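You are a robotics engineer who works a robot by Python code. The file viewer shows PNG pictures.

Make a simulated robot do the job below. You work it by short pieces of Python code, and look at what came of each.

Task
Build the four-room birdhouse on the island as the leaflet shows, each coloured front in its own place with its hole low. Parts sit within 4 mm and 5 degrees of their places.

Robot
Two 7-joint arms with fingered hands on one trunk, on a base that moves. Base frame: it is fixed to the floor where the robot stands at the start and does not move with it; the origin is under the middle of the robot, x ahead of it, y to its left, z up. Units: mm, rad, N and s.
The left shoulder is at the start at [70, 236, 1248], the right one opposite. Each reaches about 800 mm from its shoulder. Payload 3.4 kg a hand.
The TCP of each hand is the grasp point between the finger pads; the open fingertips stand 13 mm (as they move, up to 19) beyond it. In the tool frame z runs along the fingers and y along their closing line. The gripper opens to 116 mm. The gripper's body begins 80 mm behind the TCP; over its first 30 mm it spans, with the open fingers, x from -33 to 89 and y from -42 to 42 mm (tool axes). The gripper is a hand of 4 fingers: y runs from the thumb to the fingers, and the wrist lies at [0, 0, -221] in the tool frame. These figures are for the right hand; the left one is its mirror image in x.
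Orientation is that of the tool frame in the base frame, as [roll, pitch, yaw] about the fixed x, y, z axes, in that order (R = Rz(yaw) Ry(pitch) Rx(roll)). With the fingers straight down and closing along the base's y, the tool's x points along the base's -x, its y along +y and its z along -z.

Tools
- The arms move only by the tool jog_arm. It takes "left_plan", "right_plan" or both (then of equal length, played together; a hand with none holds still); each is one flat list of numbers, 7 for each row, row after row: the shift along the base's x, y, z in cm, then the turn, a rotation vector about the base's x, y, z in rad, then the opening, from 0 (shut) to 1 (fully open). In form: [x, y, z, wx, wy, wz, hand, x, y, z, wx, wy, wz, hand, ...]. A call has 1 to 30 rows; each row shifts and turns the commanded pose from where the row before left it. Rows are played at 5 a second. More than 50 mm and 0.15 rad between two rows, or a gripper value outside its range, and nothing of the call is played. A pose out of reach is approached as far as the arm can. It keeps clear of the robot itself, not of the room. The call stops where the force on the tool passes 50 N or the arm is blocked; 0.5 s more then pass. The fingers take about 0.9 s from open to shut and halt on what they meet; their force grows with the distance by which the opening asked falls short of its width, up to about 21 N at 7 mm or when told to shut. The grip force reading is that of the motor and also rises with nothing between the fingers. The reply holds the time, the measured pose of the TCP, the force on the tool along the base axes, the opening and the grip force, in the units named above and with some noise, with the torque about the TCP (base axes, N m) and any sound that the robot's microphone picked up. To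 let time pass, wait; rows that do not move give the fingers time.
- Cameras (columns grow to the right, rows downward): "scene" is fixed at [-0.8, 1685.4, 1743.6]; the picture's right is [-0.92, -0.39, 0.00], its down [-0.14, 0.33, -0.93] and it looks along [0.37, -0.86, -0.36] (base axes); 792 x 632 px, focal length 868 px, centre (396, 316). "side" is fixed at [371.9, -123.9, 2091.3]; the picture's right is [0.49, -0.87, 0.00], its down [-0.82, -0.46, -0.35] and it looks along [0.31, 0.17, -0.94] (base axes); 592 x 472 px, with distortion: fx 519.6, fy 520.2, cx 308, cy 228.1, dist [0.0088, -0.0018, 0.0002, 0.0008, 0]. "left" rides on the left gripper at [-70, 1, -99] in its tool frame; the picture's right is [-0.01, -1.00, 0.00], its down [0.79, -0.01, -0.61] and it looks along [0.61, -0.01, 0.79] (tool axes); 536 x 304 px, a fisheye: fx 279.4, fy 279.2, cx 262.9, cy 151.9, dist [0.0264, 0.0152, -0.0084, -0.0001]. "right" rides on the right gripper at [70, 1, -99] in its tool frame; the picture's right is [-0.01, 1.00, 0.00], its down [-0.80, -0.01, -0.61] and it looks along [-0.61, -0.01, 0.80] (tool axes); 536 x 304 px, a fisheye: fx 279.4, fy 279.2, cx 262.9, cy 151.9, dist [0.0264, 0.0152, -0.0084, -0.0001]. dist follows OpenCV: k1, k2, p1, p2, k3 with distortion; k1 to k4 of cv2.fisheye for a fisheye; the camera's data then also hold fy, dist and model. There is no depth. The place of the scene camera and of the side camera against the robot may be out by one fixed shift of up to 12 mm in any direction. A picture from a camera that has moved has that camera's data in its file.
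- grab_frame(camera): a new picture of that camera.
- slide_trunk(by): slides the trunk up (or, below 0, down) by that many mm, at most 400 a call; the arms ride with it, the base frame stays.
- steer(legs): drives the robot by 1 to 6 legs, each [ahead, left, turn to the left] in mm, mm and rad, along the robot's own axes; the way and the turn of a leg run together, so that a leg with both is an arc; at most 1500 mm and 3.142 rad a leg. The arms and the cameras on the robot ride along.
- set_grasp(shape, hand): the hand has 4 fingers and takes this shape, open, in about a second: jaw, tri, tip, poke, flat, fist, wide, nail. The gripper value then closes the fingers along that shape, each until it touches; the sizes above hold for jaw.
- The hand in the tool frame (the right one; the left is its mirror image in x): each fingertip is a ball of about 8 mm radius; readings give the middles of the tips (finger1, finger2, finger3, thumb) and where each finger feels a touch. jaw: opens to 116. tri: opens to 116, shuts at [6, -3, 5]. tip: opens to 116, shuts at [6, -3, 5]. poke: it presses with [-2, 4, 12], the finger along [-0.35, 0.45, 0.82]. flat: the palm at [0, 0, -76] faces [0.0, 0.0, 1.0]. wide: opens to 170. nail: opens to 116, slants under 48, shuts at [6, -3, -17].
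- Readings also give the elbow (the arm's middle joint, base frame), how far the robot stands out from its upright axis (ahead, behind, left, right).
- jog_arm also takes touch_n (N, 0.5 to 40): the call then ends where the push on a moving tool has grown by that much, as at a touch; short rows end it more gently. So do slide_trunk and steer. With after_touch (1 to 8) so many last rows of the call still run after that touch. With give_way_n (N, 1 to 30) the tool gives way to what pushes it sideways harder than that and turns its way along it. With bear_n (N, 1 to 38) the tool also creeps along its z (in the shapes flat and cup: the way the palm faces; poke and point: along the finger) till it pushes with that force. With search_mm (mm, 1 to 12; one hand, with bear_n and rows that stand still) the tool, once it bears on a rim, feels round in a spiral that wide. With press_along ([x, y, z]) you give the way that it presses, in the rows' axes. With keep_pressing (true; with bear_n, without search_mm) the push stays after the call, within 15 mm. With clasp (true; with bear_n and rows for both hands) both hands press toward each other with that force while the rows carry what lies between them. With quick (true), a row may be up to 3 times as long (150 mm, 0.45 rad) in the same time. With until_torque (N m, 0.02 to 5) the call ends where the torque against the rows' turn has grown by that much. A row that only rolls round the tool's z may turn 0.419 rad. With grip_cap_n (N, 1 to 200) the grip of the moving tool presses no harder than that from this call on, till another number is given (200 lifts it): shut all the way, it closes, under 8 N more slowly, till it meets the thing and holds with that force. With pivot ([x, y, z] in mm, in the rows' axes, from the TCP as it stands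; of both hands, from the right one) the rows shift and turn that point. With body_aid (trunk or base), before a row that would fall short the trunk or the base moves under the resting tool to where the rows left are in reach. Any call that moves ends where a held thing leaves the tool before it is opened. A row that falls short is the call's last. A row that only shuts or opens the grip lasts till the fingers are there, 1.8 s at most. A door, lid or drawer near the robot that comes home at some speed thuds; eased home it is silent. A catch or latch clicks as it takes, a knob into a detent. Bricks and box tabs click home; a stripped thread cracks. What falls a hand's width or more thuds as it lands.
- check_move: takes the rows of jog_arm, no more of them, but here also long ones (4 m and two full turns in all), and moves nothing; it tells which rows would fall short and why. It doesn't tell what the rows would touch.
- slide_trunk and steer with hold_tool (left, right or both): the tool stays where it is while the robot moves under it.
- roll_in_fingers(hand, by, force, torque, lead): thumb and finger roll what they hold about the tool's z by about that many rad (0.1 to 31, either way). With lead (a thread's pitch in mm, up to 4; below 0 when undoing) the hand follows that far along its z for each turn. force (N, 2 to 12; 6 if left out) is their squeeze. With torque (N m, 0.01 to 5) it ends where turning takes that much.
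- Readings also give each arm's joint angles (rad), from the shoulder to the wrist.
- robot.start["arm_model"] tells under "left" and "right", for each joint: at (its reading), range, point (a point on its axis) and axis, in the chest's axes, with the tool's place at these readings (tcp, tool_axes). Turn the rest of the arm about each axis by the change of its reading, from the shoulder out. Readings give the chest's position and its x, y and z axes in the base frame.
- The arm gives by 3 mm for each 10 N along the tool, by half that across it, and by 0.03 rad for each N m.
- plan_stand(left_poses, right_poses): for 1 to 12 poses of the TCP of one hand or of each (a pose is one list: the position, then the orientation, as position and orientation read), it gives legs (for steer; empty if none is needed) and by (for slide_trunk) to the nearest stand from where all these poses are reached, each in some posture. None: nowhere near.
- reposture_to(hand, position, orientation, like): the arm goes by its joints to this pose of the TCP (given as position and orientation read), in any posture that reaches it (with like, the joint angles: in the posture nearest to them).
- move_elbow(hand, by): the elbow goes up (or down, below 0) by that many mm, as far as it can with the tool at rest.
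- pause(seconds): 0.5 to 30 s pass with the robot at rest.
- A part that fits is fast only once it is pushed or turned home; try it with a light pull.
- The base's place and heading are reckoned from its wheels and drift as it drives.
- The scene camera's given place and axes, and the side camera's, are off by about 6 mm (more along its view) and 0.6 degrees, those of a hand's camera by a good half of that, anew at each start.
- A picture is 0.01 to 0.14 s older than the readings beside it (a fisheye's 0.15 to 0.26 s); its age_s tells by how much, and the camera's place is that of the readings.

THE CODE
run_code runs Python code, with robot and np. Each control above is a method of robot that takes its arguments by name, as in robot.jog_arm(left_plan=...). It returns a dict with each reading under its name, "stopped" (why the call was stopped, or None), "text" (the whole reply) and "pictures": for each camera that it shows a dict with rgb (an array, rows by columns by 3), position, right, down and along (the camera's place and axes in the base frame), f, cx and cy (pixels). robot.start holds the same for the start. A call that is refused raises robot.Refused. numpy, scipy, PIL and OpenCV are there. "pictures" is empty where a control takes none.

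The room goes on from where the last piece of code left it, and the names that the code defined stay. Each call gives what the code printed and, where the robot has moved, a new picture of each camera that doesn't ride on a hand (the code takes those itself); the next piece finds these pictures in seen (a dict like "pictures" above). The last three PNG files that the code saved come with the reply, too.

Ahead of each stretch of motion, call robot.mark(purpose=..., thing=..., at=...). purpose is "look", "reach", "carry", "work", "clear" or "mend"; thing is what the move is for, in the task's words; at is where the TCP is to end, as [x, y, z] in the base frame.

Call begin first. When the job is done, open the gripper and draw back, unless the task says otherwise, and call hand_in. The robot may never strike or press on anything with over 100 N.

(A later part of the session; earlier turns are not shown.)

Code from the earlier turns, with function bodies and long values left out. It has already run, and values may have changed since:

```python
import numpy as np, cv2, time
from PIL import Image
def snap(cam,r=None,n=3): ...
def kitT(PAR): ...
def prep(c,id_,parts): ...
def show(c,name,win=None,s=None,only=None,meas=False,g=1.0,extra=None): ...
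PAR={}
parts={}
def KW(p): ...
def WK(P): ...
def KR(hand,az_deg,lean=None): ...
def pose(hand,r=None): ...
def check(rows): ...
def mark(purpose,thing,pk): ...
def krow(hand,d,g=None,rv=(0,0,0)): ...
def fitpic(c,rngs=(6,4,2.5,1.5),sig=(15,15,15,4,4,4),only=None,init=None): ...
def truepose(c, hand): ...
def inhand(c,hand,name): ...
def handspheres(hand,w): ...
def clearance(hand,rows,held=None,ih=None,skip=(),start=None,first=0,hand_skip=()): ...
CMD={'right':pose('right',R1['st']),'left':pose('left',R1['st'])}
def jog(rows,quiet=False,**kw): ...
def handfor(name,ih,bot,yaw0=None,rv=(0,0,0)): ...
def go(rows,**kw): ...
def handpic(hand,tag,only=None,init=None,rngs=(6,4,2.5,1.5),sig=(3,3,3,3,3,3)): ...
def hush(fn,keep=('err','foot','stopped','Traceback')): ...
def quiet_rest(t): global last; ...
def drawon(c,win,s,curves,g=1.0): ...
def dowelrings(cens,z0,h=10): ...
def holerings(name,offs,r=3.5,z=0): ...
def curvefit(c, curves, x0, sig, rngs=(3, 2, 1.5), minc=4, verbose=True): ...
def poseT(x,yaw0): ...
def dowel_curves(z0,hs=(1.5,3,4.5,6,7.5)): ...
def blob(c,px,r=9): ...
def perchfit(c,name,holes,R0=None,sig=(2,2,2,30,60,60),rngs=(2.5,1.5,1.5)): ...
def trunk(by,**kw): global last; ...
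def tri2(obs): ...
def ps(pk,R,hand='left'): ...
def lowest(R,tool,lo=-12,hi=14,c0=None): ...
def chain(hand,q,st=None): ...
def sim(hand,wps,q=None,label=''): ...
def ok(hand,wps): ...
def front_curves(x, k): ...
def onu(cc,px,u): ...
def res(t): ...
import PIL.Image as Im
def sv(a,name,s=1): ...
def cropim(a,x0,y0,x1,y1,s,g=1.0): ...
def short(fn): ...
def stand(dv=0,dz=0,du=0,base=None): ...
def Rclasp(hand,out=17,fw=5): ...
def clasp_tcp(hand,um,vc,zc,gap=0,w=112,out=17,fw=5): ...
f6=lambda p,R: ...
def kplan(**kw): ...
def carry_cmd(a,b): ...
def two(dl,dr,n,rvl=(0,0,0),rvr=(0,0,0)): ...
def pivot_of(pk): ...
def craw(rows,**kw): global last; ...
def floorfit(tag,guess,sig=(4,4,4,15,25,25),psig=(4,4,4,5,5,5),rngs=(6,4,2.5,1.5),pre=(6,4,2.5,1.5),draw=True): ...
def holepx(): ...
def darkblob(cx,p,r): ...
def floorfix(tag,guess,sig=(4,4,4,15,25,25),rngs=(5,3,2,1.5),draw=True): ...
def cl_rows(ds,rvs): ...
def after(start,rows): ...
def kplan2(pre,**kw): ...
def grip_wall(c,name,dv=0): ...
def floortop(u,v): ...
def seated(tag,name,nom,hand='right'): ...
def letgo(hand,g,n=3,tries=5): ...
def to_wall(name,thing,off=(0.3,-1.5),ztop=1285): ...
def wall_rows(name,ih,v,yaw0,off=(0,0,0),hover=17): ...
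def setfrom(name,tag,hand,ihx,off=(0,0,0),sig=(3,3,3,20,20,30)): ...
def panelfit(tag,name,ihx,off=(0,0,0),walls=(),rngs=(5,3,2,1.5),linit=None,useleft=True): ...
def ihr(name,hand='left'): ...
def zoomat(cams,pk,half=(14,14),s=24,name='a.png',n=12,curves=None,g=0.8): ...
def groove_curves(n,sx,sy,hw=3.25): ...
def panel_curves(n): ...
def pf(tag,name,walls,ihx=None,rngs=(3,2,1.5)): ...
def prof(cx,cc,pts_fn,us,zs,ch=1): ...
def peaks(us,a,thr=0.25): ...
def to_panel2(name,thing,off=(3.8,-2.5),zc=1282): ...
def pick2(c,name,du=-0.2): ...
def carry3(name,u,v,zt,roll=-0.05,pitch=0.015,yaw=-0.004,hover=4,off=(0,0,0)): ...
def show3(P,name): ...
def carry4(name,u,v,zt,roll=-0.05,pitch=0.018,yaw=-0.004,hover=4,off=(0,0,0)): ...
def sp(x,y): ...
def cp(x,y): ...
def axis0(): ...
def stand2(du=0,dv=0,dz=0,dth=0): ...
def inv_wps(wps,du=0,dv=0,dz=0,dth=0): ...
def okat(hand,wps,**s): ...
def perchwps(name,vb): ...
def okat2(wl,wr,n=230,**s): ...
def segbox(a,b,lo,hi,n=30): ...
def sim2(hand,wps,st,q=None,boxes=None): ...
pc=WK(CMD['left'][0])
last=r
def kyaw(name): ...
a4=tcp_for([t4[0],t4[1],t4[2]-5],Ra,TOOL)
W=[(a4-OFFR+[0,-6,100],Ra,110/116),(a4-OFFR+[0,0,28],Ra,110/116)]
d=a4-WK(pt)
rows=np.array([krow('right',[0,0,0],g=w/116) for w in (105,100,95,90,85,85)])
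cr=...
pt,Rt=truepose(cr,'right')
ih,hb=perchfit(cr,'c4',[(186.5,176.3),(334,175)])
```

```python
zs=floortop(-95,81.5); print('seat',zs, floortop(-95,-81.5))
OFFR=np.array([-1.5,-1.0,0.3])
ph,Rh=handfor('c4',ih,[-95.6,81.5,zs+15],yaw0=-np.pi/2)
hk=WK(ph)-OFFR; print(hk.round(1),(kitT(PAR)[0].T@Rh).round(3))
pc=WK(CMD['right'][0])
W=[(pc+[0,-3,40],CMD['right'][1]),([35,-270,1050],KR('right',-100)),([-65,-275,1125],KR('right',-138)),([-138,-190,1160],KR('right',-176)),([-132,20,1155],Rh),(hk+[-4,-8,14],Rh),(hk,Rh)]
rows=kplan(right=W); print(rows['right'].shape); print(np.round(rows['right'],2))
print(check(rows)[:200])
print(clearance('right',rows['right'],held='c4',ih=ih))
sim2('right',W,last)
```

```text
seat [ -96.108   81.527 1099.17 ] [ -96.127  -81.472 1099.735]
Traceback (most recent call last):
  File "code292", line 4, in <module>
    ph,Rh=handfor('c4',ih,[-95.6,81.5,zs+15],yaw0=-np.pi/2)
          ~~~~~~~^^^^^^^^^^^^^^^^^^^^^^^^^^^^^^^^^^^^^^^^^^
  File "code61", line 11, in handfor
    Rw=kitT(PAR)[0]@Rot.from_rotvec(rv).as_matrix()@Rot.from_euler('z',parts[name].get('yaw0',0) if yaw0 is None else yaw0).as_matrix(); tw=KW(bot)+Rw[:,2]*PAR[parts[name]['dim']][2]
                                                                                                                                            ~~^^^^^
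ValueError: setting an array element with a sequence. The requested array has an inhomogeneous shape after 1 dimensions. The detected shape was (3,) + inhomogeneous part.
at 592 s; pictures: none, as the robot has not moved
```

```python
seatL=floortop(-95,81.5); seatR=floortop(-95,-81.5)
ph,Rh=handfor('c4',ih,seatL+[0,0,15],yaw0=-np.pi/2)
hk=WK(ph)-OFFR; print(hk.round(1),(kitT(PAR)[0].T@Rh).round(3))
pc=WK(CMD['right'][0])
W=[(pc+[0,-3,40],CMD['right'][1]),([35,-270,1050],KR('right',-100)),([-65,-275,1125],KR('right',-138)),([-138,-190,1160],KR('right',-176)),([-132,20,1155],Rh),(hk+[-4,-8,14],Rh),(hk,Rh)]
rows=kplan(right=W); print(rows['right'].shape); print(np.round(rows['right'],2))
print(check(rows)[:200])
print(clearance('right',rows['right'],held='c4',ih=ih))
sim2('right',W,last)
```

```text
[-112.8   84.1 1128.1] [[-1.     0.007 -0.03 ]
 [ 0.007  1.    -0.002]
 [ 0.03  -0.002 -1.   ]]
(21, 7)
[[ 0.02 -0.15  2.03  0.    0.    0.    0.73]
 [-0.8  -0.72  3.9   0.    0.   -0.06  0.73]
 [-1.61 -1.05  3.59  0.    0.   -0.1   0.73]
 [-1.84 -0.57  2.19  0.    0.   -0.13  0.73]
 [-2.   -0.35  1.55  0.    0.   -0.14  0.73]
 [-2.02 -0.34  1.54  0.    0.   -0.14  0.73]
 [-2.02 -0.34  1.54  0.    0.   -0.14  0.73]
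 [-1.98 -0.    1.4   0.    0.   -0.14  0.73]
 [-1.78  0.93  0.97  0.    0.   -0.14  0.73]
 [-1.69  1.54  0.72  0.    0.   -0.14  0.73]
 [-1.69  1.55  0.72  0.    0.   -0.14  0.73]
 [-1.69  1.55  0.72  0.    0.   -0.14  0.73]
 [-1.34  1.75  0.53  0.    0.   -0.14  0.73]
 [-0.78  3.87  0.12 -0.    0.01 -0.02  0.73]
 [-0.36  4.06 -0.1  -0.    0.01 -0.01  0.73]
 [-0.36  4.06 -0.1  -0.    0.01 -0.01  0.73]
 [-0.36  4.06 -0.1  -0.    0.01 -0.01  0.73]
 [-0.28  4.06 -0.16 -0.    0.01 -0.01  0.73]
 [ 0.36  3.99 -0.69 -0.    0.   -0.    0.73]
 [ 0.45  2.62 -0.97  0.    0.    0.    0.73]
 [ 0.22  0.68 -0.98  0.    0.    0.    0.73]]
every row is in reach
right fingertips at the last pose, as now bent (base frame): [[495.0, 256.0, 1123.0], [532.0, 267.0, 1123.0], [545.0, 156.0, 1124.0], [507.0, 157.0, 1124.0]]
[('hand-p7', -0.5, 20), ('hand-c3', 5.1, 0), ('held-c3', 5.6, 0), ('held-floor', 13.9, 20), ('hand-floor', 14.5, 20), ('hand-w1', 21.9, 17), ('hand-w3', 22.1, 0), ('hand-w2', 24.9, 20)]
   [65.0, -254.0, 984.0] q [1.19, 0.25, -1.68, 0.92, -1.76, 1.19, 0.35] err 0.0 el [-206.0, -328.0, 1325.0] wr [65.0, -254.0, 1205.0] d 543 clr 83
   [35, -270, 1050] q [1.29, 0.49, -1.66, 1.31, -1.76, 1.3, 0.68] err 0.0 el [-234.0, -385.0, 1358.0] wr [35.0, -270.0, 1271.0] d 493 clr 101
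   [-65, -275, 1125] q [1.37, 0.87, -1.6, 1.92, -1.76, 1.45, 1.55] err 0.0 el [-312.0, -449.0, 1390.0] wr [-65.0, -275.0, 1346.0] d 378 clr 141
   [-138, -190, 1160] q [1.37, 0.84, -1.55, 2.29, -1.76, 1.56, 2.59] err 0.0 el [-304.0, -446.0, 1390.0] wr [-138.0, -190.0, 1381.0] d 293 clr 153
   [-132, 20, 1155] q [1.02, 0.01, -1.38, 1.92, -2.03, 1.91, 3.0] err 0.0 el [-198.0, -263.0, 1290.0] wr [-125.0, 20.0, 1376.0] d 379 clr 130
   [-117.0, 76.0, 1142.0] q [1.02, -0.18, -1.43, 1.69, -2.07, 1.85, 2.98] err 0.0 el [-187.0, -210.0, 1295.0] wr [-110.0, 77.0, 1363.0] d 427 clr 117
   [-113.0, 84.0, 1128.0] q [1.01, -0.2, -1.45, 1.63, -2.09, 1.82, 2.96] err 0.0 el [-188.0, -204.0, 1293.0] wr [-106.0, 85.0, 1349.0] d 438 clr 107
at 592 s; pictures: scene, side
```

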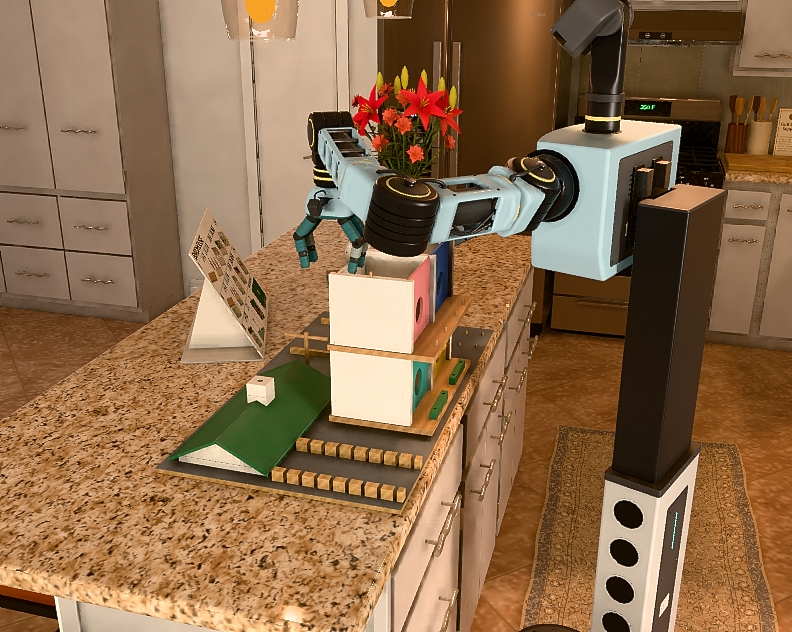

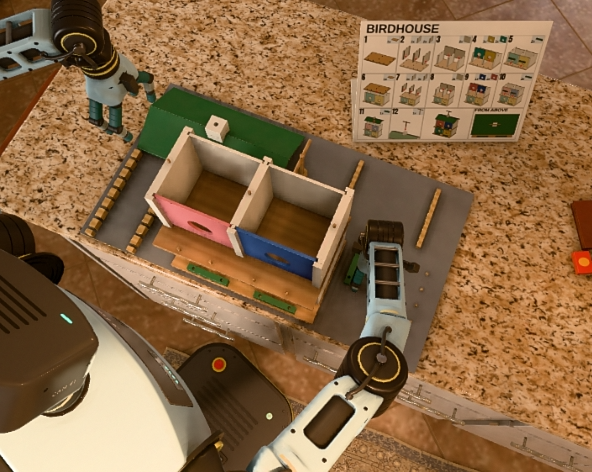

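```python
S=handspheres('right',85); print(np.round(S,1))
c=snap('side'); prep(c,'si154',parts)
c2=snap('scene'); prep(c2,'sc154',parts)
A=cropim(c['rgb'],60,20,180,150,6); B=cropim(c2['rgb'],280,100,400,285,5)
W_=Im.new('RGB',(1330,930)); W_.paste(A,(0,0)); W_.paste(B,(725,0)); W_.save('a.png')
```

```text
[[ -19.   -50.5    5.     8. ]
 [ -19.   -51.4    0.8    8.1]
 [ -19.   -52.3   -3.5    8.2]
 [ -19.   -53.2   -7.8    8.4]
 [ -19.   -54.2  -12.     8.5]
 [ -19.   -54.2  -12.     8.5]
 [ -19.   -53.9  -18.2    9.1]
 [ -19.   -53.6  -24.5    9.8]
 [ -19.   -53.3  -30.8   10.4]
 [ -19.   -53.   -37.    11. ]
 [ -19.   -53.   -37.    11. ]
 [ -19.   -46.8  -46.5   11.2]
 [ -19.   -40.5  -56.    11.5]
 [ -19.   -34.2  -65.5   11.8]
 [ -19.   -28.   -75.    12. ]
 [ -19.    50.5    5.     8. ]
 [ -19.    51.4    0.8    8.1]
 [ -19.    52.3   -3.5    8.2]
 [ -19.    53.2   -7.8    8.4]
 [ -19.    54.2  -12.     8.5]
 [ -19.    54.2  -12.     8.5]
 [ -19.    53.9  -18.2    9.1]
 [ -19.    53.6  -24.5    9.8]
 [ -19.    53.3  -30.8   10.4]
 [ -19.    53.   -37.    11. ]
 [ -19.    53.   -37.    11. ]
 [ -19.    46.8  -46.5   11.2]
 [ -19.    40.5  -56.    11.5]
 [ -19.    34.2  -65.5   11.8]
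 [ -19.    28.   -75.    12. ]
 [  19.   -50.5    5.     8. ]
 [  19.   -51.4    0.8    8.1]
 [  19.   -52.3   -3.5    8.2]
 [  19.   -53.2   -7.8    8.4]
 [  19.   -54.2  -12.     8.5]
 [  19.   -54.2  -12.     8.5]
 [  19.   -53.9  -18.2    9.1]
 [  19.   -53.6  -24.5    9.8]
 [  19.   -53.3  -30.8   10.4]
 [  19.   -53.   -37.    11. ]
 [  19.   -53.   -37.    11. ]
 [  19.   -46.8  -46.5   11.2]
 [  19.   -40.5  -56.    11.5]
 [  19.   -34.2  -65.5   11.8]
 [  19.   -28.   -75.    12. ]
 [  19.    50.5    5.     8. ]
 [  19.    51.4    0.8    8.1]
 [  19.    52.3   -3.5    8.2]
 [  19.    53.2   -7.8    8.4]
 [  19.    54.2  -12.     8.5]
 [  19.    54.2  -12.     8.5]
 [  19.    53.9  -18.2    9.1]
 [  19.    53.6  -24.5    9.8]
 [  19.    53.3  -30.8   10.4]
 [  19.    53.   -37.    11. ]
 [  19.    53.   -37.    11. ]
 [  19.    46.8  -46.5   11.2]
 [  19.    40.5  -56.    11.5]
 [  19.    34.2  -65.5   11.8]
 [  19.    28.   -75.    12. ]
 [ -21.   -30.   -92.    13. ]
 [ -21.     0.   -92.    13. ]
 [ -21.    30.   -92.    13. ]
 [   0.   -30.   -92.    13. ]
 [   0.     0.   -92.    13. ]
 [   0.    30.   -92.    13. ]
 [  21.   -30.   -92.    13. ]
 [  21.     0.   -92.    13. ]
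 [  21.    30.   -92.    13. ]
 [ -21.   -30.  -110.    13. ]
 [ -21.     0.  -110.    13. ]
 [ -21.    30.  -110.    13. ]
 [   0.   -30.  -110.    13. ]
 [   0.     0.  -110.    13. ]
 [   0.    30.  -110.    13. ]
 [  21.   -30.  -110.    13. ]
 [  21.     0.  -110.    13. ]
 [  21.    30.  -110.    13. ]
 [ -21.   -30.  -130.    13. ]
 [ -21.     0.  -130.    13. ]
 [ -21.    30.  -130.    13. ]
 [   0.   -30.  -130.    13. ]
 [   0.     0.  -130.    13. ]
 [   0.    30.  -130.    13. ]
 [  21.   -30.  -130.    13. ]
 [  21.     0.  -130.    13. ]
 [  21.    30.  -130.    13. ]
 [  78.     0.  -108.    17. ]
 [  50.     0.  -112.    10. ]
 [ -42.     0.  -115.    16. ]
 [   0.     0.  -165.    36. ]
 [   0.     0.  -221.    50. ]]
at 592 s; pictures: a.png
```

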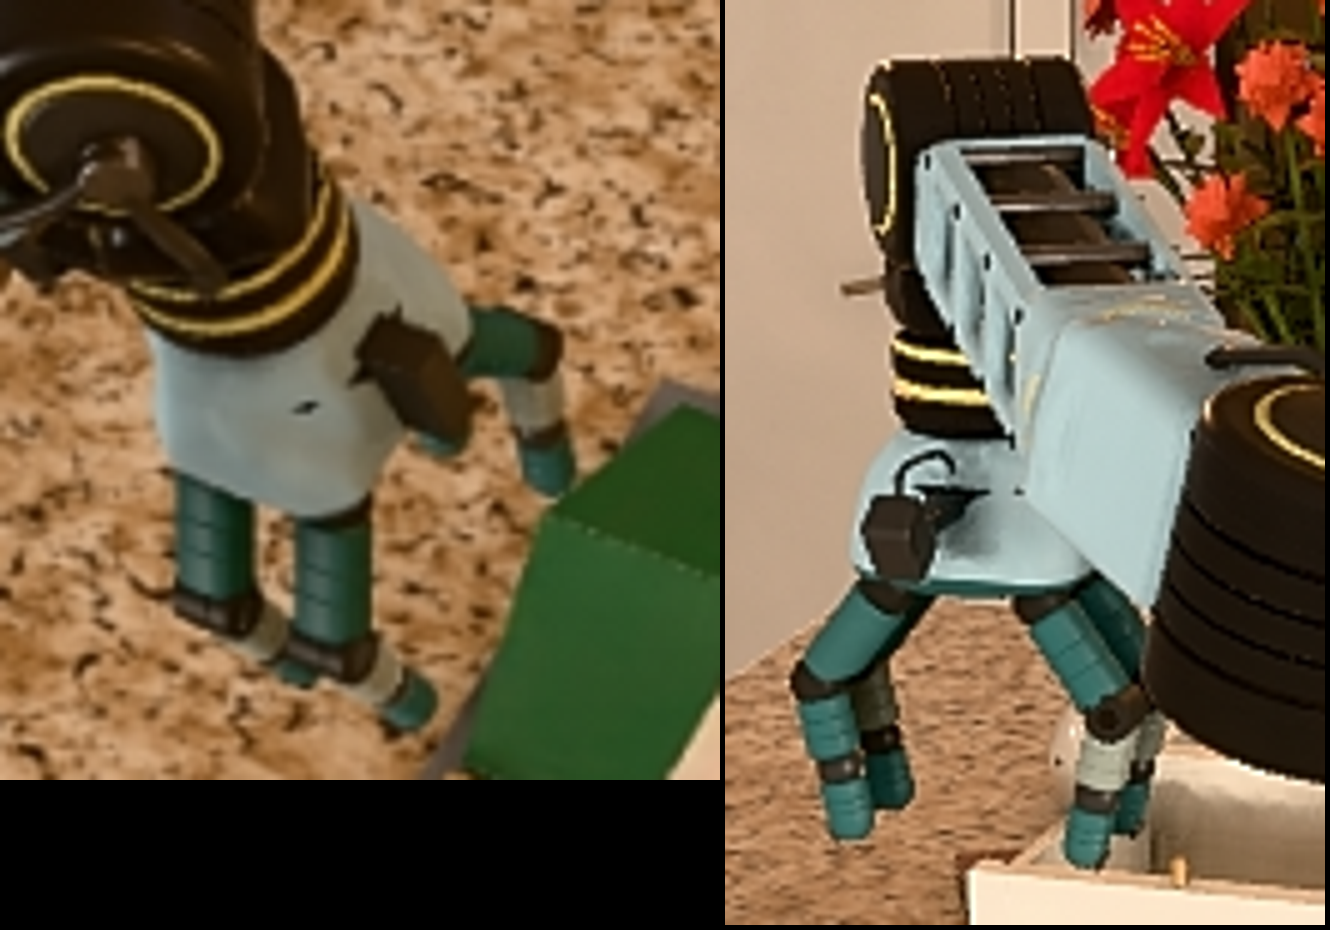

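```python
def perch_hand(ih,seat,h,az=-180,lean=None):
    R=KR('right',az,lean)
    ax=kitT(PAR)[0].T@R@ih[0][:,0]; yaw=np.degrees(np.arctan2(ax[1],ax[0]))+90
    R=KR('right',az-yaw,lean)
    bot=ih[0]@[0,0,-17.4]+ih[1]
    return WK(KW(np.array(seat)+[0,0,h])-R@bot),R
hk,Rh=perch_hand(ih,seatL,15); hk=hk-OFFR; print(hk.round(1),(kitT(PAR)[0].T@Rh).round(3))
W=[(pc+[0,-3,40],CMD['right'][1]),([35,-270,1050],KR('right',-100)),([-65,-275,1125],KR('right',-138)),([-138,-190,1158],KR('right',-176)),([-128,20,1150],Rh),(hk+[-3,-8,12],Rh),(hk,Rh)]
rows=kplan(right=W); print(rows['right'].shape)
print(clearance('right',rows['right'],held='c4',ih=ih))
t=check(rows); print(t[:200])
if 'every row is in reach' in t:
    mark('carry','green perch',hk)
    go(rows); quiet_rest(0.5)
    print(last['right_touch'],last['right_elbow'],WK(np.array(last['right_elbow'])).round(0))
    cr=snap('right'); Im.fromarray(cr['rgb'].astype('uint8')).resize((1340,760),Im.LANCZOS).save('a.png')
```

```text
[-113.2   84.1 1127.6] [[-1.     0.007  0.   ]
 [ 0.007  1.     0.   ]
 [ 0.     0.    -1.   ]]
(21, 7)
[('hand-p7', 3.4, 20), ('hand-c3', 5.1, 0), ('held-c3', 5.6, 0), ('held-floor', 13.8, 20), ('hand-floor', 14.6, 20), ('hand-w1', 19.2, 17), ('hand-w3', 22.1, 0)]
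every row is in reach
right fingertips at the last pose, as now bent (base frame): [[495.0, 256.0, 1122.0], [532.0, 267.0, 1123.0], [545.0, 156.0, 1124.0], [507.0, 157.0, 1123.0]]
t 597.2 stopped None
right kit [-114.59   83.64 1128.9 ] az -179.88 z-axis [-0.01, -0.0096, -0.9999] F [ 0.2 -0.1 -0.1] T [ 0.04 -0.   -0.04] w 87.2 gf 0.1 q [1.065, -0.194, -1.506, 1.656, -2.056, 1.772, 2.995]
  | right_fingertips: [[19.4, 49.9, 4.9], [-19.0, 55.5, 4.4], [-19.0, -55.9, 4.0], [19.2, -50.8, 5.3]]
  | right_touch: [-, [-18.6, 49.2, 1.1], [-19.2, -50.1, 2.1], -]
  | right joints allow a turn about the tool's z of: [0.175, -6.109]
[None, [-19.3, 50.0, 0.6], [-19.5, -50.2, 1.1], None] [481.4, -93.6, 1306.5] [-186. -211. 1306.]
at 598 s; pictures: scene, side, a.png
```

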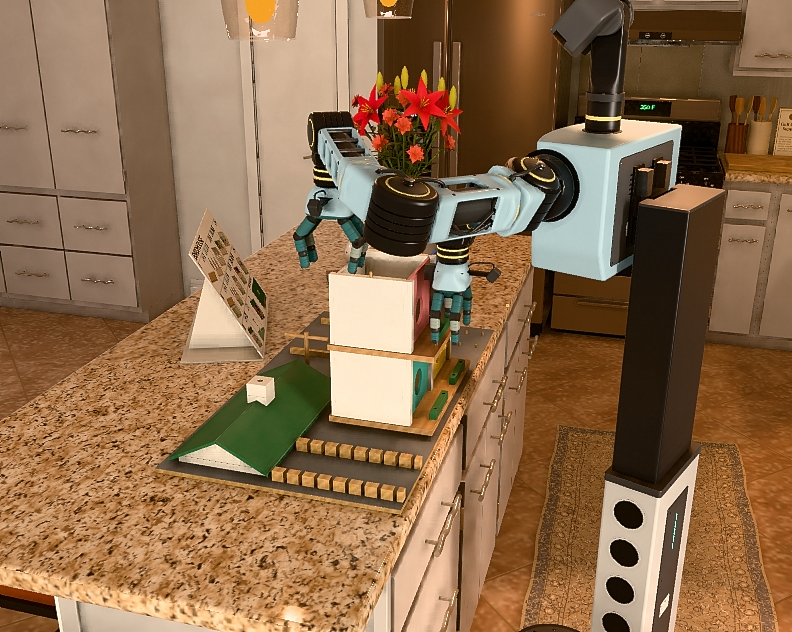

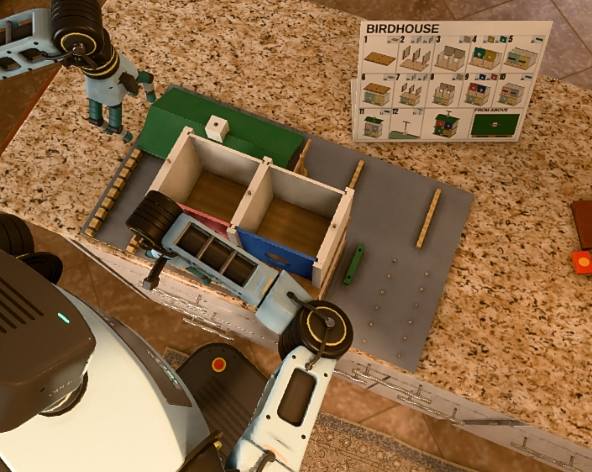

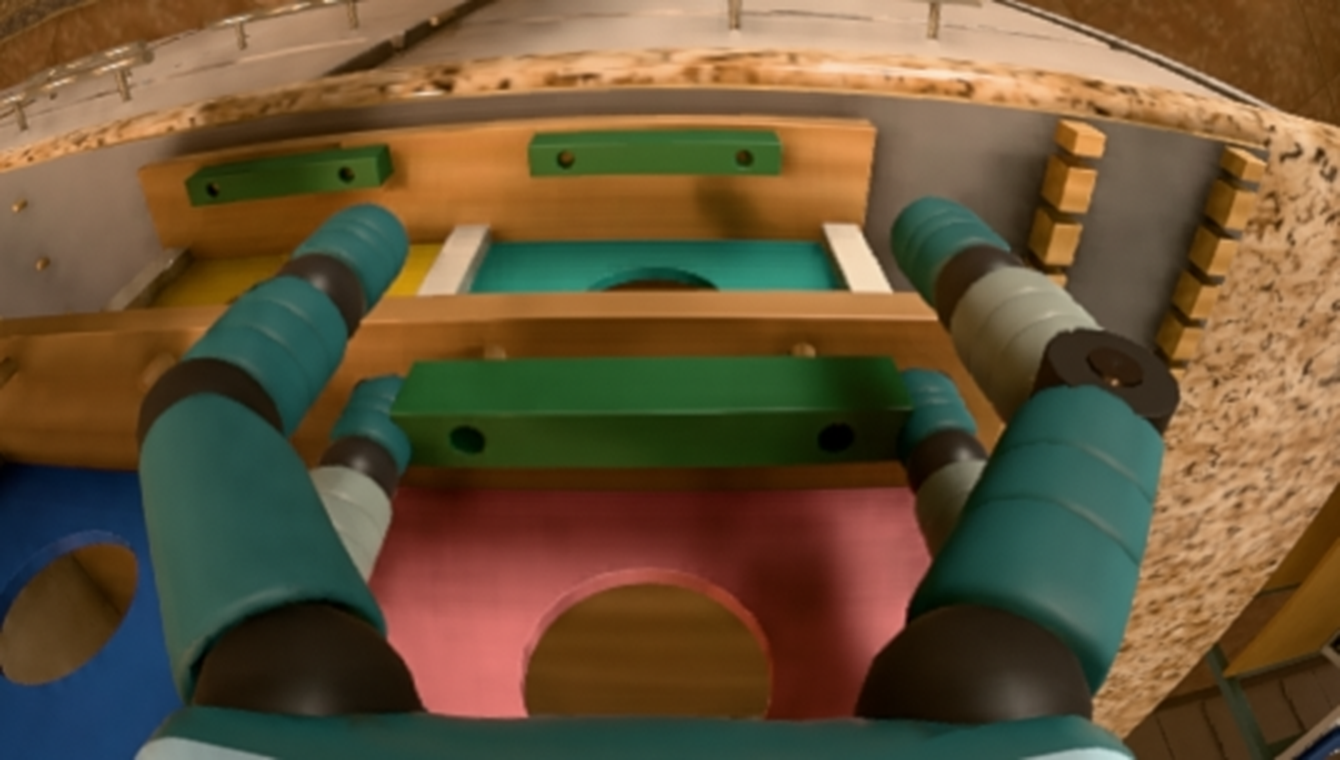

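```python
parts['c4']=dict(parts['c4'],yaw0=-np.pi/2)
prep(cr,'ri155',parts)
fitpic(cr,rngs=(6,4,2.5,1.5),sig=(4,4,3,4,4,6),only=['floor','base','w3','w4','w5','c1','c2','p7','w1','w2'])
pt,Rt=truepose(cr,'right'); print(WK(pt).round(2), (WK(pt)-WK(pose('right')[0])).round(2))
ih,hb=perchfit(cr,'c4',[(186.5,175.7),(334,174.7)])
dn=[floortop(-95,116.5),floortop(-95,46.5)]; print(np.round(dn,2))
dw=np.array([curvefit(cr,dowel_curves(d[2],hs=(1,2,3)),d[:2],(1.5,1.5),rngs=(2.5,1.5),minc=3,verbose=True) for d in dn])
print('dowels',dw.round(2).tolist(),'err',(dw-hb[:,:2]).round(2).tolist(),'nominal err',(np.array(dn)-hb).round(2).tolist())
show(cr,'a.png')
Image.fromarray(drawon(cr,(150,110,390,200),6,dowelrings(dw,dn[0][2],12)+holerings('c4',[(35,0),(-35,0)])+holerings('c4',[(35,0),(-35,0)],z=-17.4),0.7)).save('b.png')
```

```text
res [('ri155', 422, 0.28)]
ri155 [-1.03 -5.21  1.56  1.95 -3.13 -2.61] [0.78 1.23 0.55 0.41 0.17 0.22]
[-118.12   85.26 1128.96] [-3.97  1.37  0.26]
holes [[186.9, 175.3], [334.3, 174.8]] start [ -98.8   85.  1130.7   -0.4   -4.6  -22.7]
fit [ -98.11   84.82 1130.3     2.67   -7.97    7.52] sd [ 0.19  0.16  0.2   9.9  11.32  6.76] n 68 rms px 0.43
holes below [[-98.34, 119.68, 1112.62], [-98.15, 49.68, 1113.18]]
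in hand [[-0.005, -1.0, -0.001], [-1.0, 0.005, -0.005], [0.005, 0.001, -1.0]] [-20.    -0.41  -1.47]
[[ -96.1   116.53 1099.05]
 [ -96.11   46.53 1099.29]]
fit [-95.91 118.2 ] sd [0.12 0.11] n 7 rms px 0.13
fit [-96.75  47.84] sd [0.19 0.17] n 8 rms px 0.83
dowels [[-95.91, 118.2], [-96.75, 47.84]] err [[2.42, -1.48], [1.4, -1.84]] nominal err [[2.23, -3.16, -13.58], [2.04, -3.16, -13.89]]
at 598 s; pictures: a.png, b.png
```

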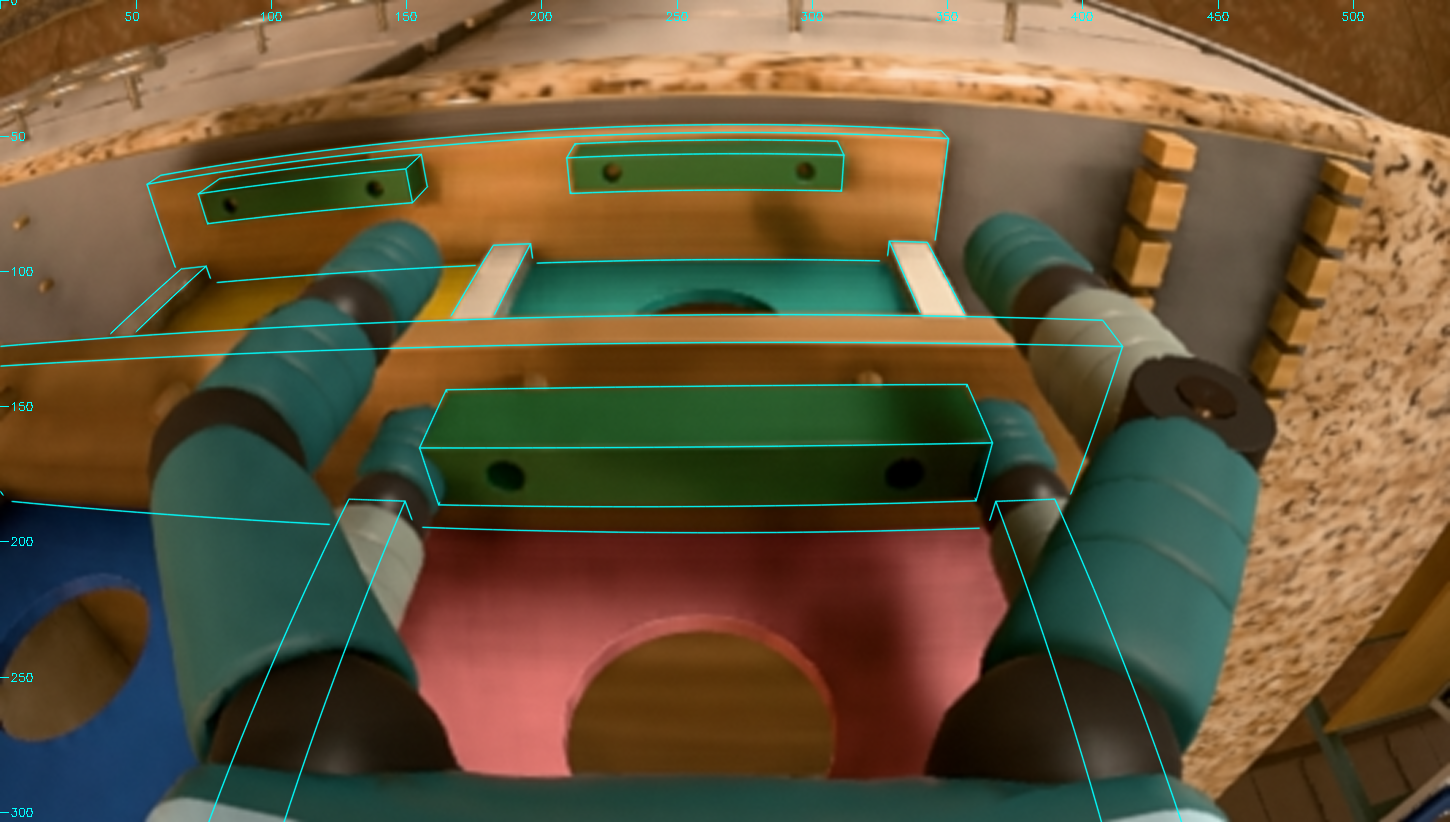

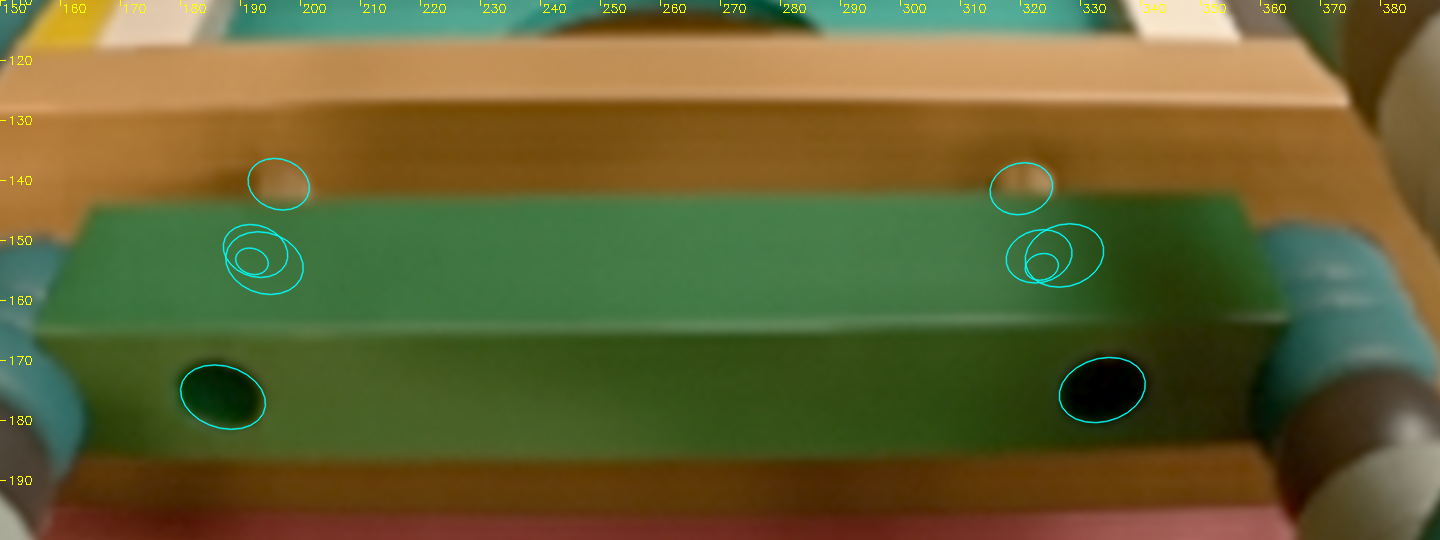

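```python
def pcheck(tag,name,holes,vs,prev,only):
    global ih
    c=snap('right'); prep(c,'ri'+tag,parts)
    hush(lambda: fitpic(c,rngs=(3,2,1.5),sig=(4,4,3,4,4,6),only=only,init=PAR['pic_'+prev]),keep=('res',))
    pt,Rt=truepose(c,'right'); print('true',WK(pt).round(2), 'off',(WK(pt)-WK(pose('right')[0])).round(2))
    ih,hb=perchfit(c,name,holes)
    dn=[floortop(-95,v) for v in vs]
    dw=np.array([curvefit(c,dowel_curves(d[2],hs=(1,2,3)),d[:2]+DOFF,(1.5,1.5),rngs=(2.5,1.5),minc=3,verbose=True) for d in dn])
    print('dowels',dw.round(2).tolist(),'err',(dw-hb[:,:2]).round(2).tolist(),'nominal err',(np.array(dn)-hb).round(2).tolist())
    Image.fromarray(drawon(c,(150,110,390,200),6,dowelrings(dw,dn[0][2],12)+holerings(name,[(35,0),(-35,0)])+holerings(name,[(35,0),(-35,0)],z=-17.4),0.7)).save('b.png')
    return c,hb,dw
DOFF=np.array([0,1.4])
p0=WK(pose('right')[0])
r=jog({'right':np.array([krow('right',[1.1,-0.95,0]),krow('right',[1.0,-0.85,0])])}); quiet_rest(0.5)
print((WK(pose('right')[0])-p0).round(2))
ONLY=['floor','base','w3','w4','w5','c1','c2','p7','w1','w2']
cr,hb,dw=pcheck('156','c4',[(186.9,175.3),(334.3,174.8)],(116.5,46.5),'ri155',ONLY)
```

```text
t 598.3 stopped None
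right kit [-111.41   83.27 1127.2 ] az -179.88 z-axis [-0.008, -0.0096, -0.9999] F [ 0.3  0.2 -1.2] T [-0.03 -0.01  0.  ] w 87.2 gf 0.1 q [1.066, -0.192, -1.504, 1.646, -2.056, 1.766, 2.985]
  | right_fingertips: [[19.4, 49.9, 4.9], [-19.0, 55.5, 4.4], [-19.0, -55.9, 4.0], [19.2, -50.8, 5.3]]
  | right_touch: [-, [-19.1, 50.5, 0.7], [-19.1, -50.3, 1.7], -]
  | right joints allow a turn about the tool's z of: [0.175, -5.934]
[ 2.72 -0.82 -1.7 ]
res [('ri156', 461, 0.3)]
true [-114.86   82.35 1126.87] off [-3.43 -0.72 -0.13]
holes [[187.0, 175.5], [334.3, 174.8]] start [ -95.6   83.6 1130.8    2.1   -1.6    8.3]
fit [ -95.03   83.38 1130.53    5.54   -3.09    6.22] sd [ 0.16  0.15  0.17  8.93 10.2   5.69] n 69 rms px 0.38
holes below [[-95.33, 118.32, 1113.02], [-94.94, 48.32, 1113.24]]
in hand [[-0.006, -1.0, 0.001], [-1.0, 0.006, -0.006], [0.006, -0.002, -1.0]] [-19.8    0.99  -3.82]
fit [-95.19 118.75] sd [0.26 0.16] n 11 rms px 0.79
fit [-95.96  47.68] sd [0.12 0.08] n 11 rms px 0.13
dowels [[-95.19, 118.75], [-95.96, 47.68]] err [[0.15, 0.43], [-1.02, -0.64]] nominal err [[-0.77, -1.8, -13.97], [-1.17, -1.8, -13.94]]
at 599 s; pictures: scene, side, b.png
```

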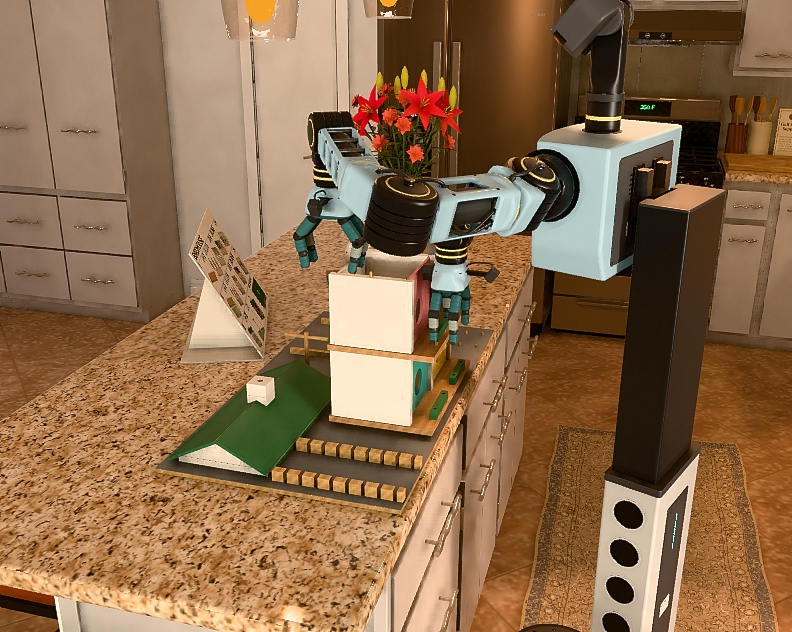

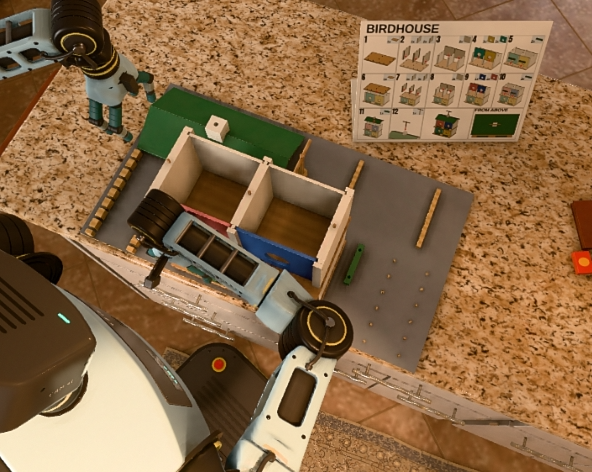

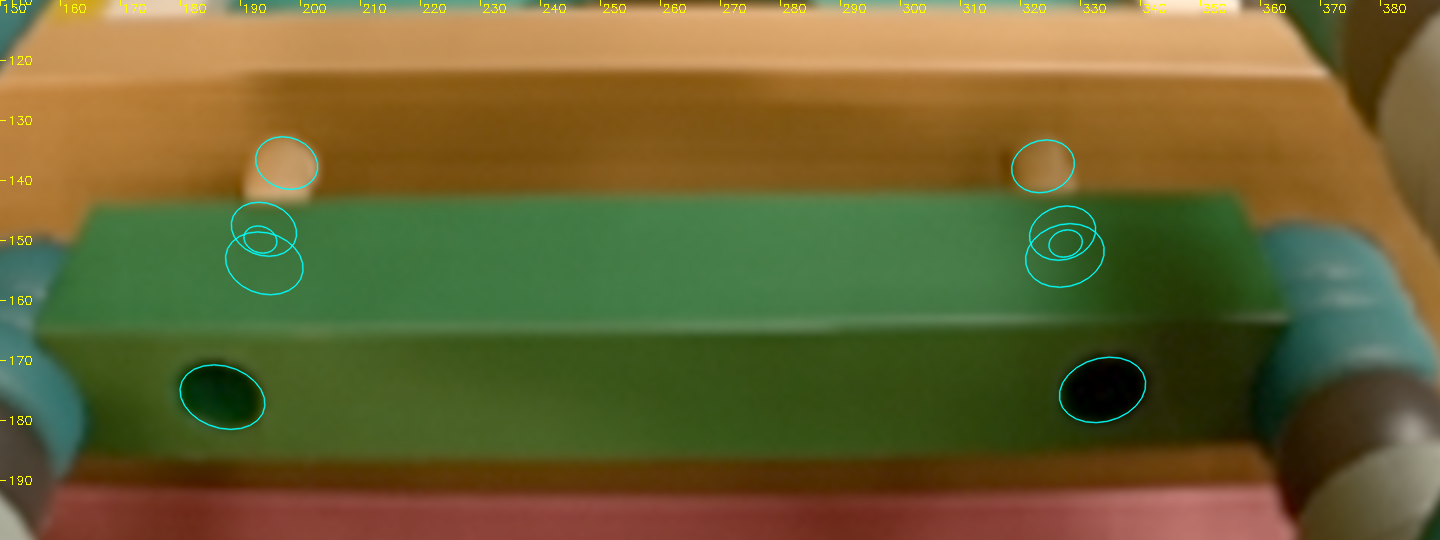

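```python
p0=WK(pose('right')[0])
rows=np.array([krow('right',[-0.5,-0.3,-1.5])]+[krow('right',[0,0,-1.8])]*5)
r=jog({'right':rows},touch_n=2.5); quiet_rest(0.5)
print((WK(pose('right')[0])-p0).round(2),last['right_mean force'],last['right_touch'])
cr=snap('right'); cropim(cr['rgb'],130,90,400,220,5,0.8).save('a.png')
```

```text
t 600.4 stopped None
right kit [-110.94   83.82 1116.5 ] az -179.88 z-axis [-0.008, -0.0096, -0.9999] F [-1.9 -1.1  0.5] T [-0.    0.05 -0.07] w 87.2 gf 0.0 q [1.056, -0.19, -1.522, 1.634, -2.07, 1.747, 2.979]
  | right_fingertips: [[19.4, 49.9, 4.9], [-19.0, 55.5, 4.4], [-19.0, -55.9, 4.0], [19.2, -50.8, 5.3]]
  | right_touch: [-, [-19.6, 49.8, 1.2], [-18.3, -50.2, 0.7], -]
  | right joints allow a turn about the tool's z of: [0.175, -5.934]
[  0.6    0.84 -10.7 ] [-1.08, -1.04, 1.06] [None, [-18.8, 50.0, 0.7], [-19.6, -49.8, 0.7], None]
at 601 s; pictures: scene, side, a.png
```

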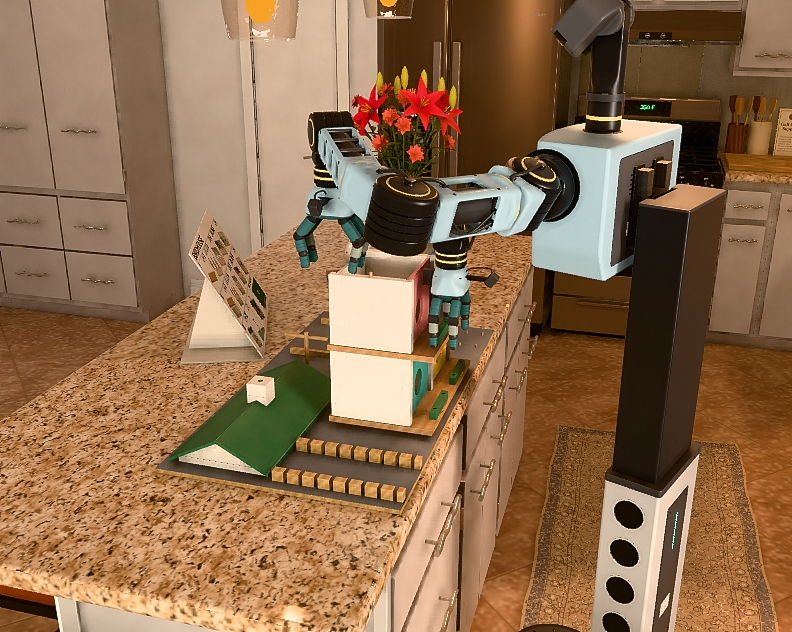

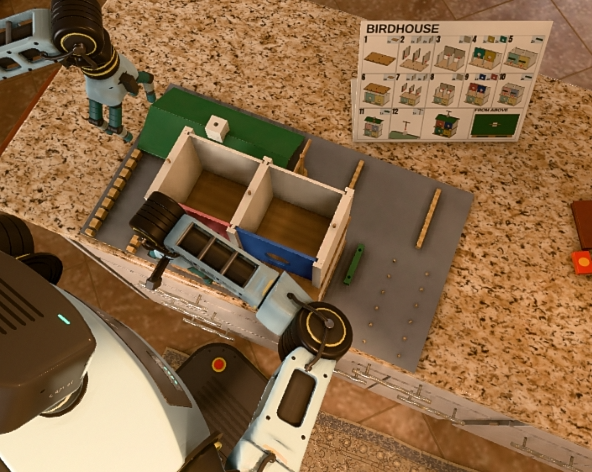

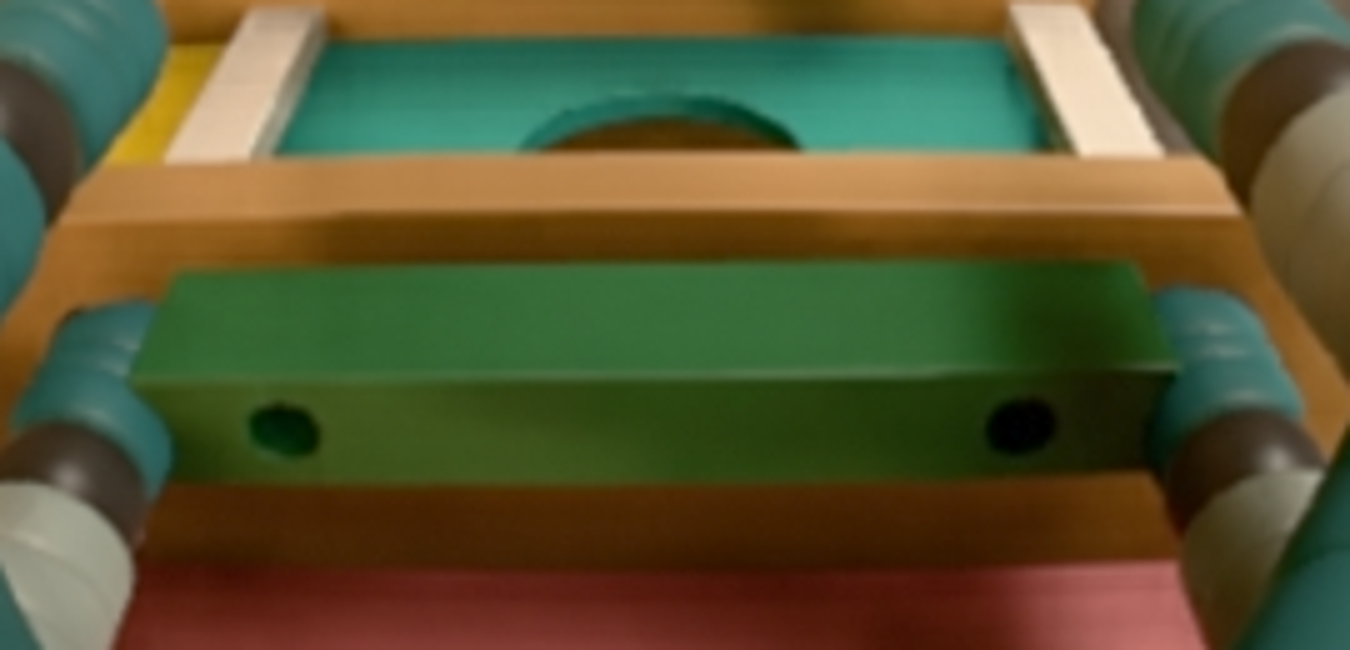

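```python
mark('clear','green perch',WK(pose('right')[0])+[-10,0,45])
rows=np.array([krow('right',[0,0,0],g=w/116) for w in (93,100,106,110,110)])
r=jog({'right':rows}); quiet_rest(0.5)
print(last.get('right_touch'),last['right_fingertips'],last['right_mean force'])
cr=snap('right'); cropim(cr['rgb'],110,90,420,220,4.5,0.8).save('a.png')
```

```text
t 603.1 stopped None
right kit [-110.72   83.99 1116.2 ] az -179.99 z-axis [-0.008, -0.0086, -0.9999] F [-1.4 -0.4  0.9] T [ 0.03 -0.   -0.07] w 111.1 gf 0.1 q [1.056, -0.188, -1.522, 1.634, -2.07, 1.745, 2.979]
  | right_fingertips: [[19.3, 62.9, 5.1], [-18.9, 56.4, 6.5], [-19.5, -56.3, 6.6], [18.5, -63.9, 4.5]]
  | right_touch: [-, [-18.9, 50.2, -0.9], [-19.3, -50.4, -1.0], -]
  | right joints allow a turn about the tool's z of: [0.175, -5.934]
[None, [-18.6, 50.2, -1.9], [-19.1, -50.5, -1.4], None] [[19.3, 62.9, 5.1], [-18.8, 56.1, 6.4], [-19.4, -55.5, 5.4], [18.5, -63.9, 4.5]] [-1.01, -0.83, -0.06]
at 604 s; pictures: scene, side, a.png
```

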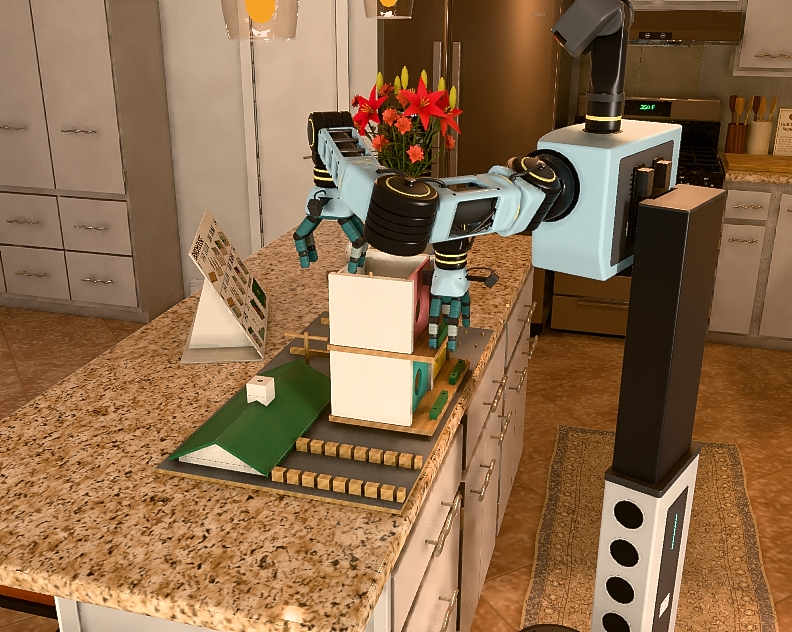

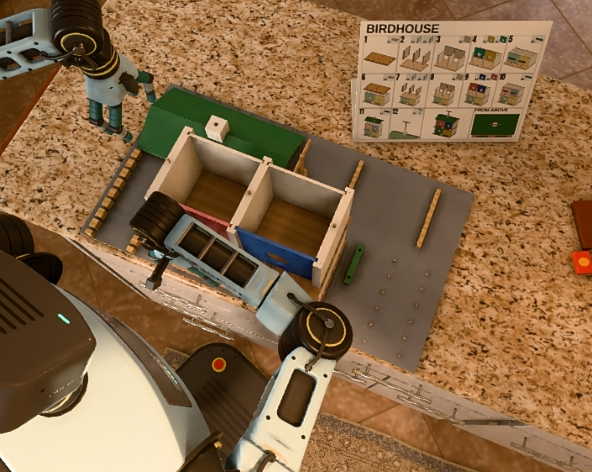

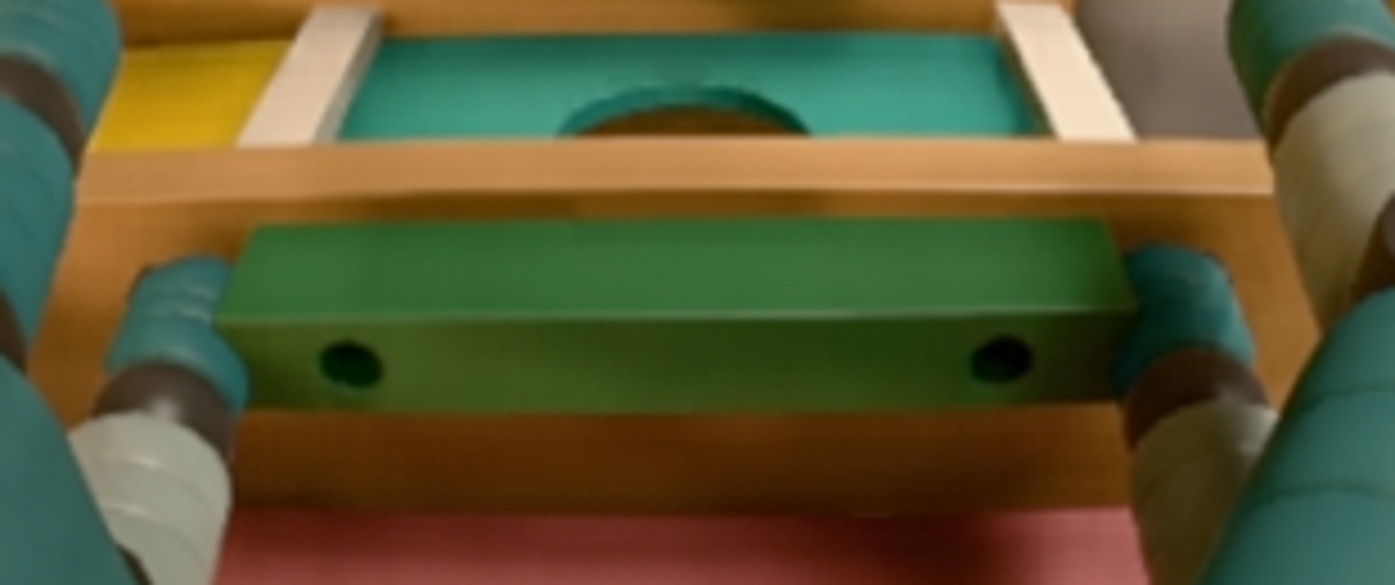

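```python
for i in range(4):
    quiet_rest(0.6)
    ft=np.array(last['right_fingertips']); print(last.get('right_touch'),ft.tolist(),last['right_mean force'])
    if min(abs(ft[:,1]))>60: break
```

```text
[None, [-19.2, 50.1, -1.5], [-19.0, -50.3, -2.1], None] [[19.3, 62.9, 5.1], [-18.7, 57.6, 5.6], [-19.1, -56.7, 6.4], [18.5, -63.9, 4.5]] [-0.89, -0.5, -0.58]
None [[19.3, 62.9, 5.1], [-19.0, 60.8, 6.5], [-19.0, -60.4, 6.4], [18.5, -63.9, 4.5]] [-0.36, -0.11, -0.16]
at 605 s; pictures: scene, side
```

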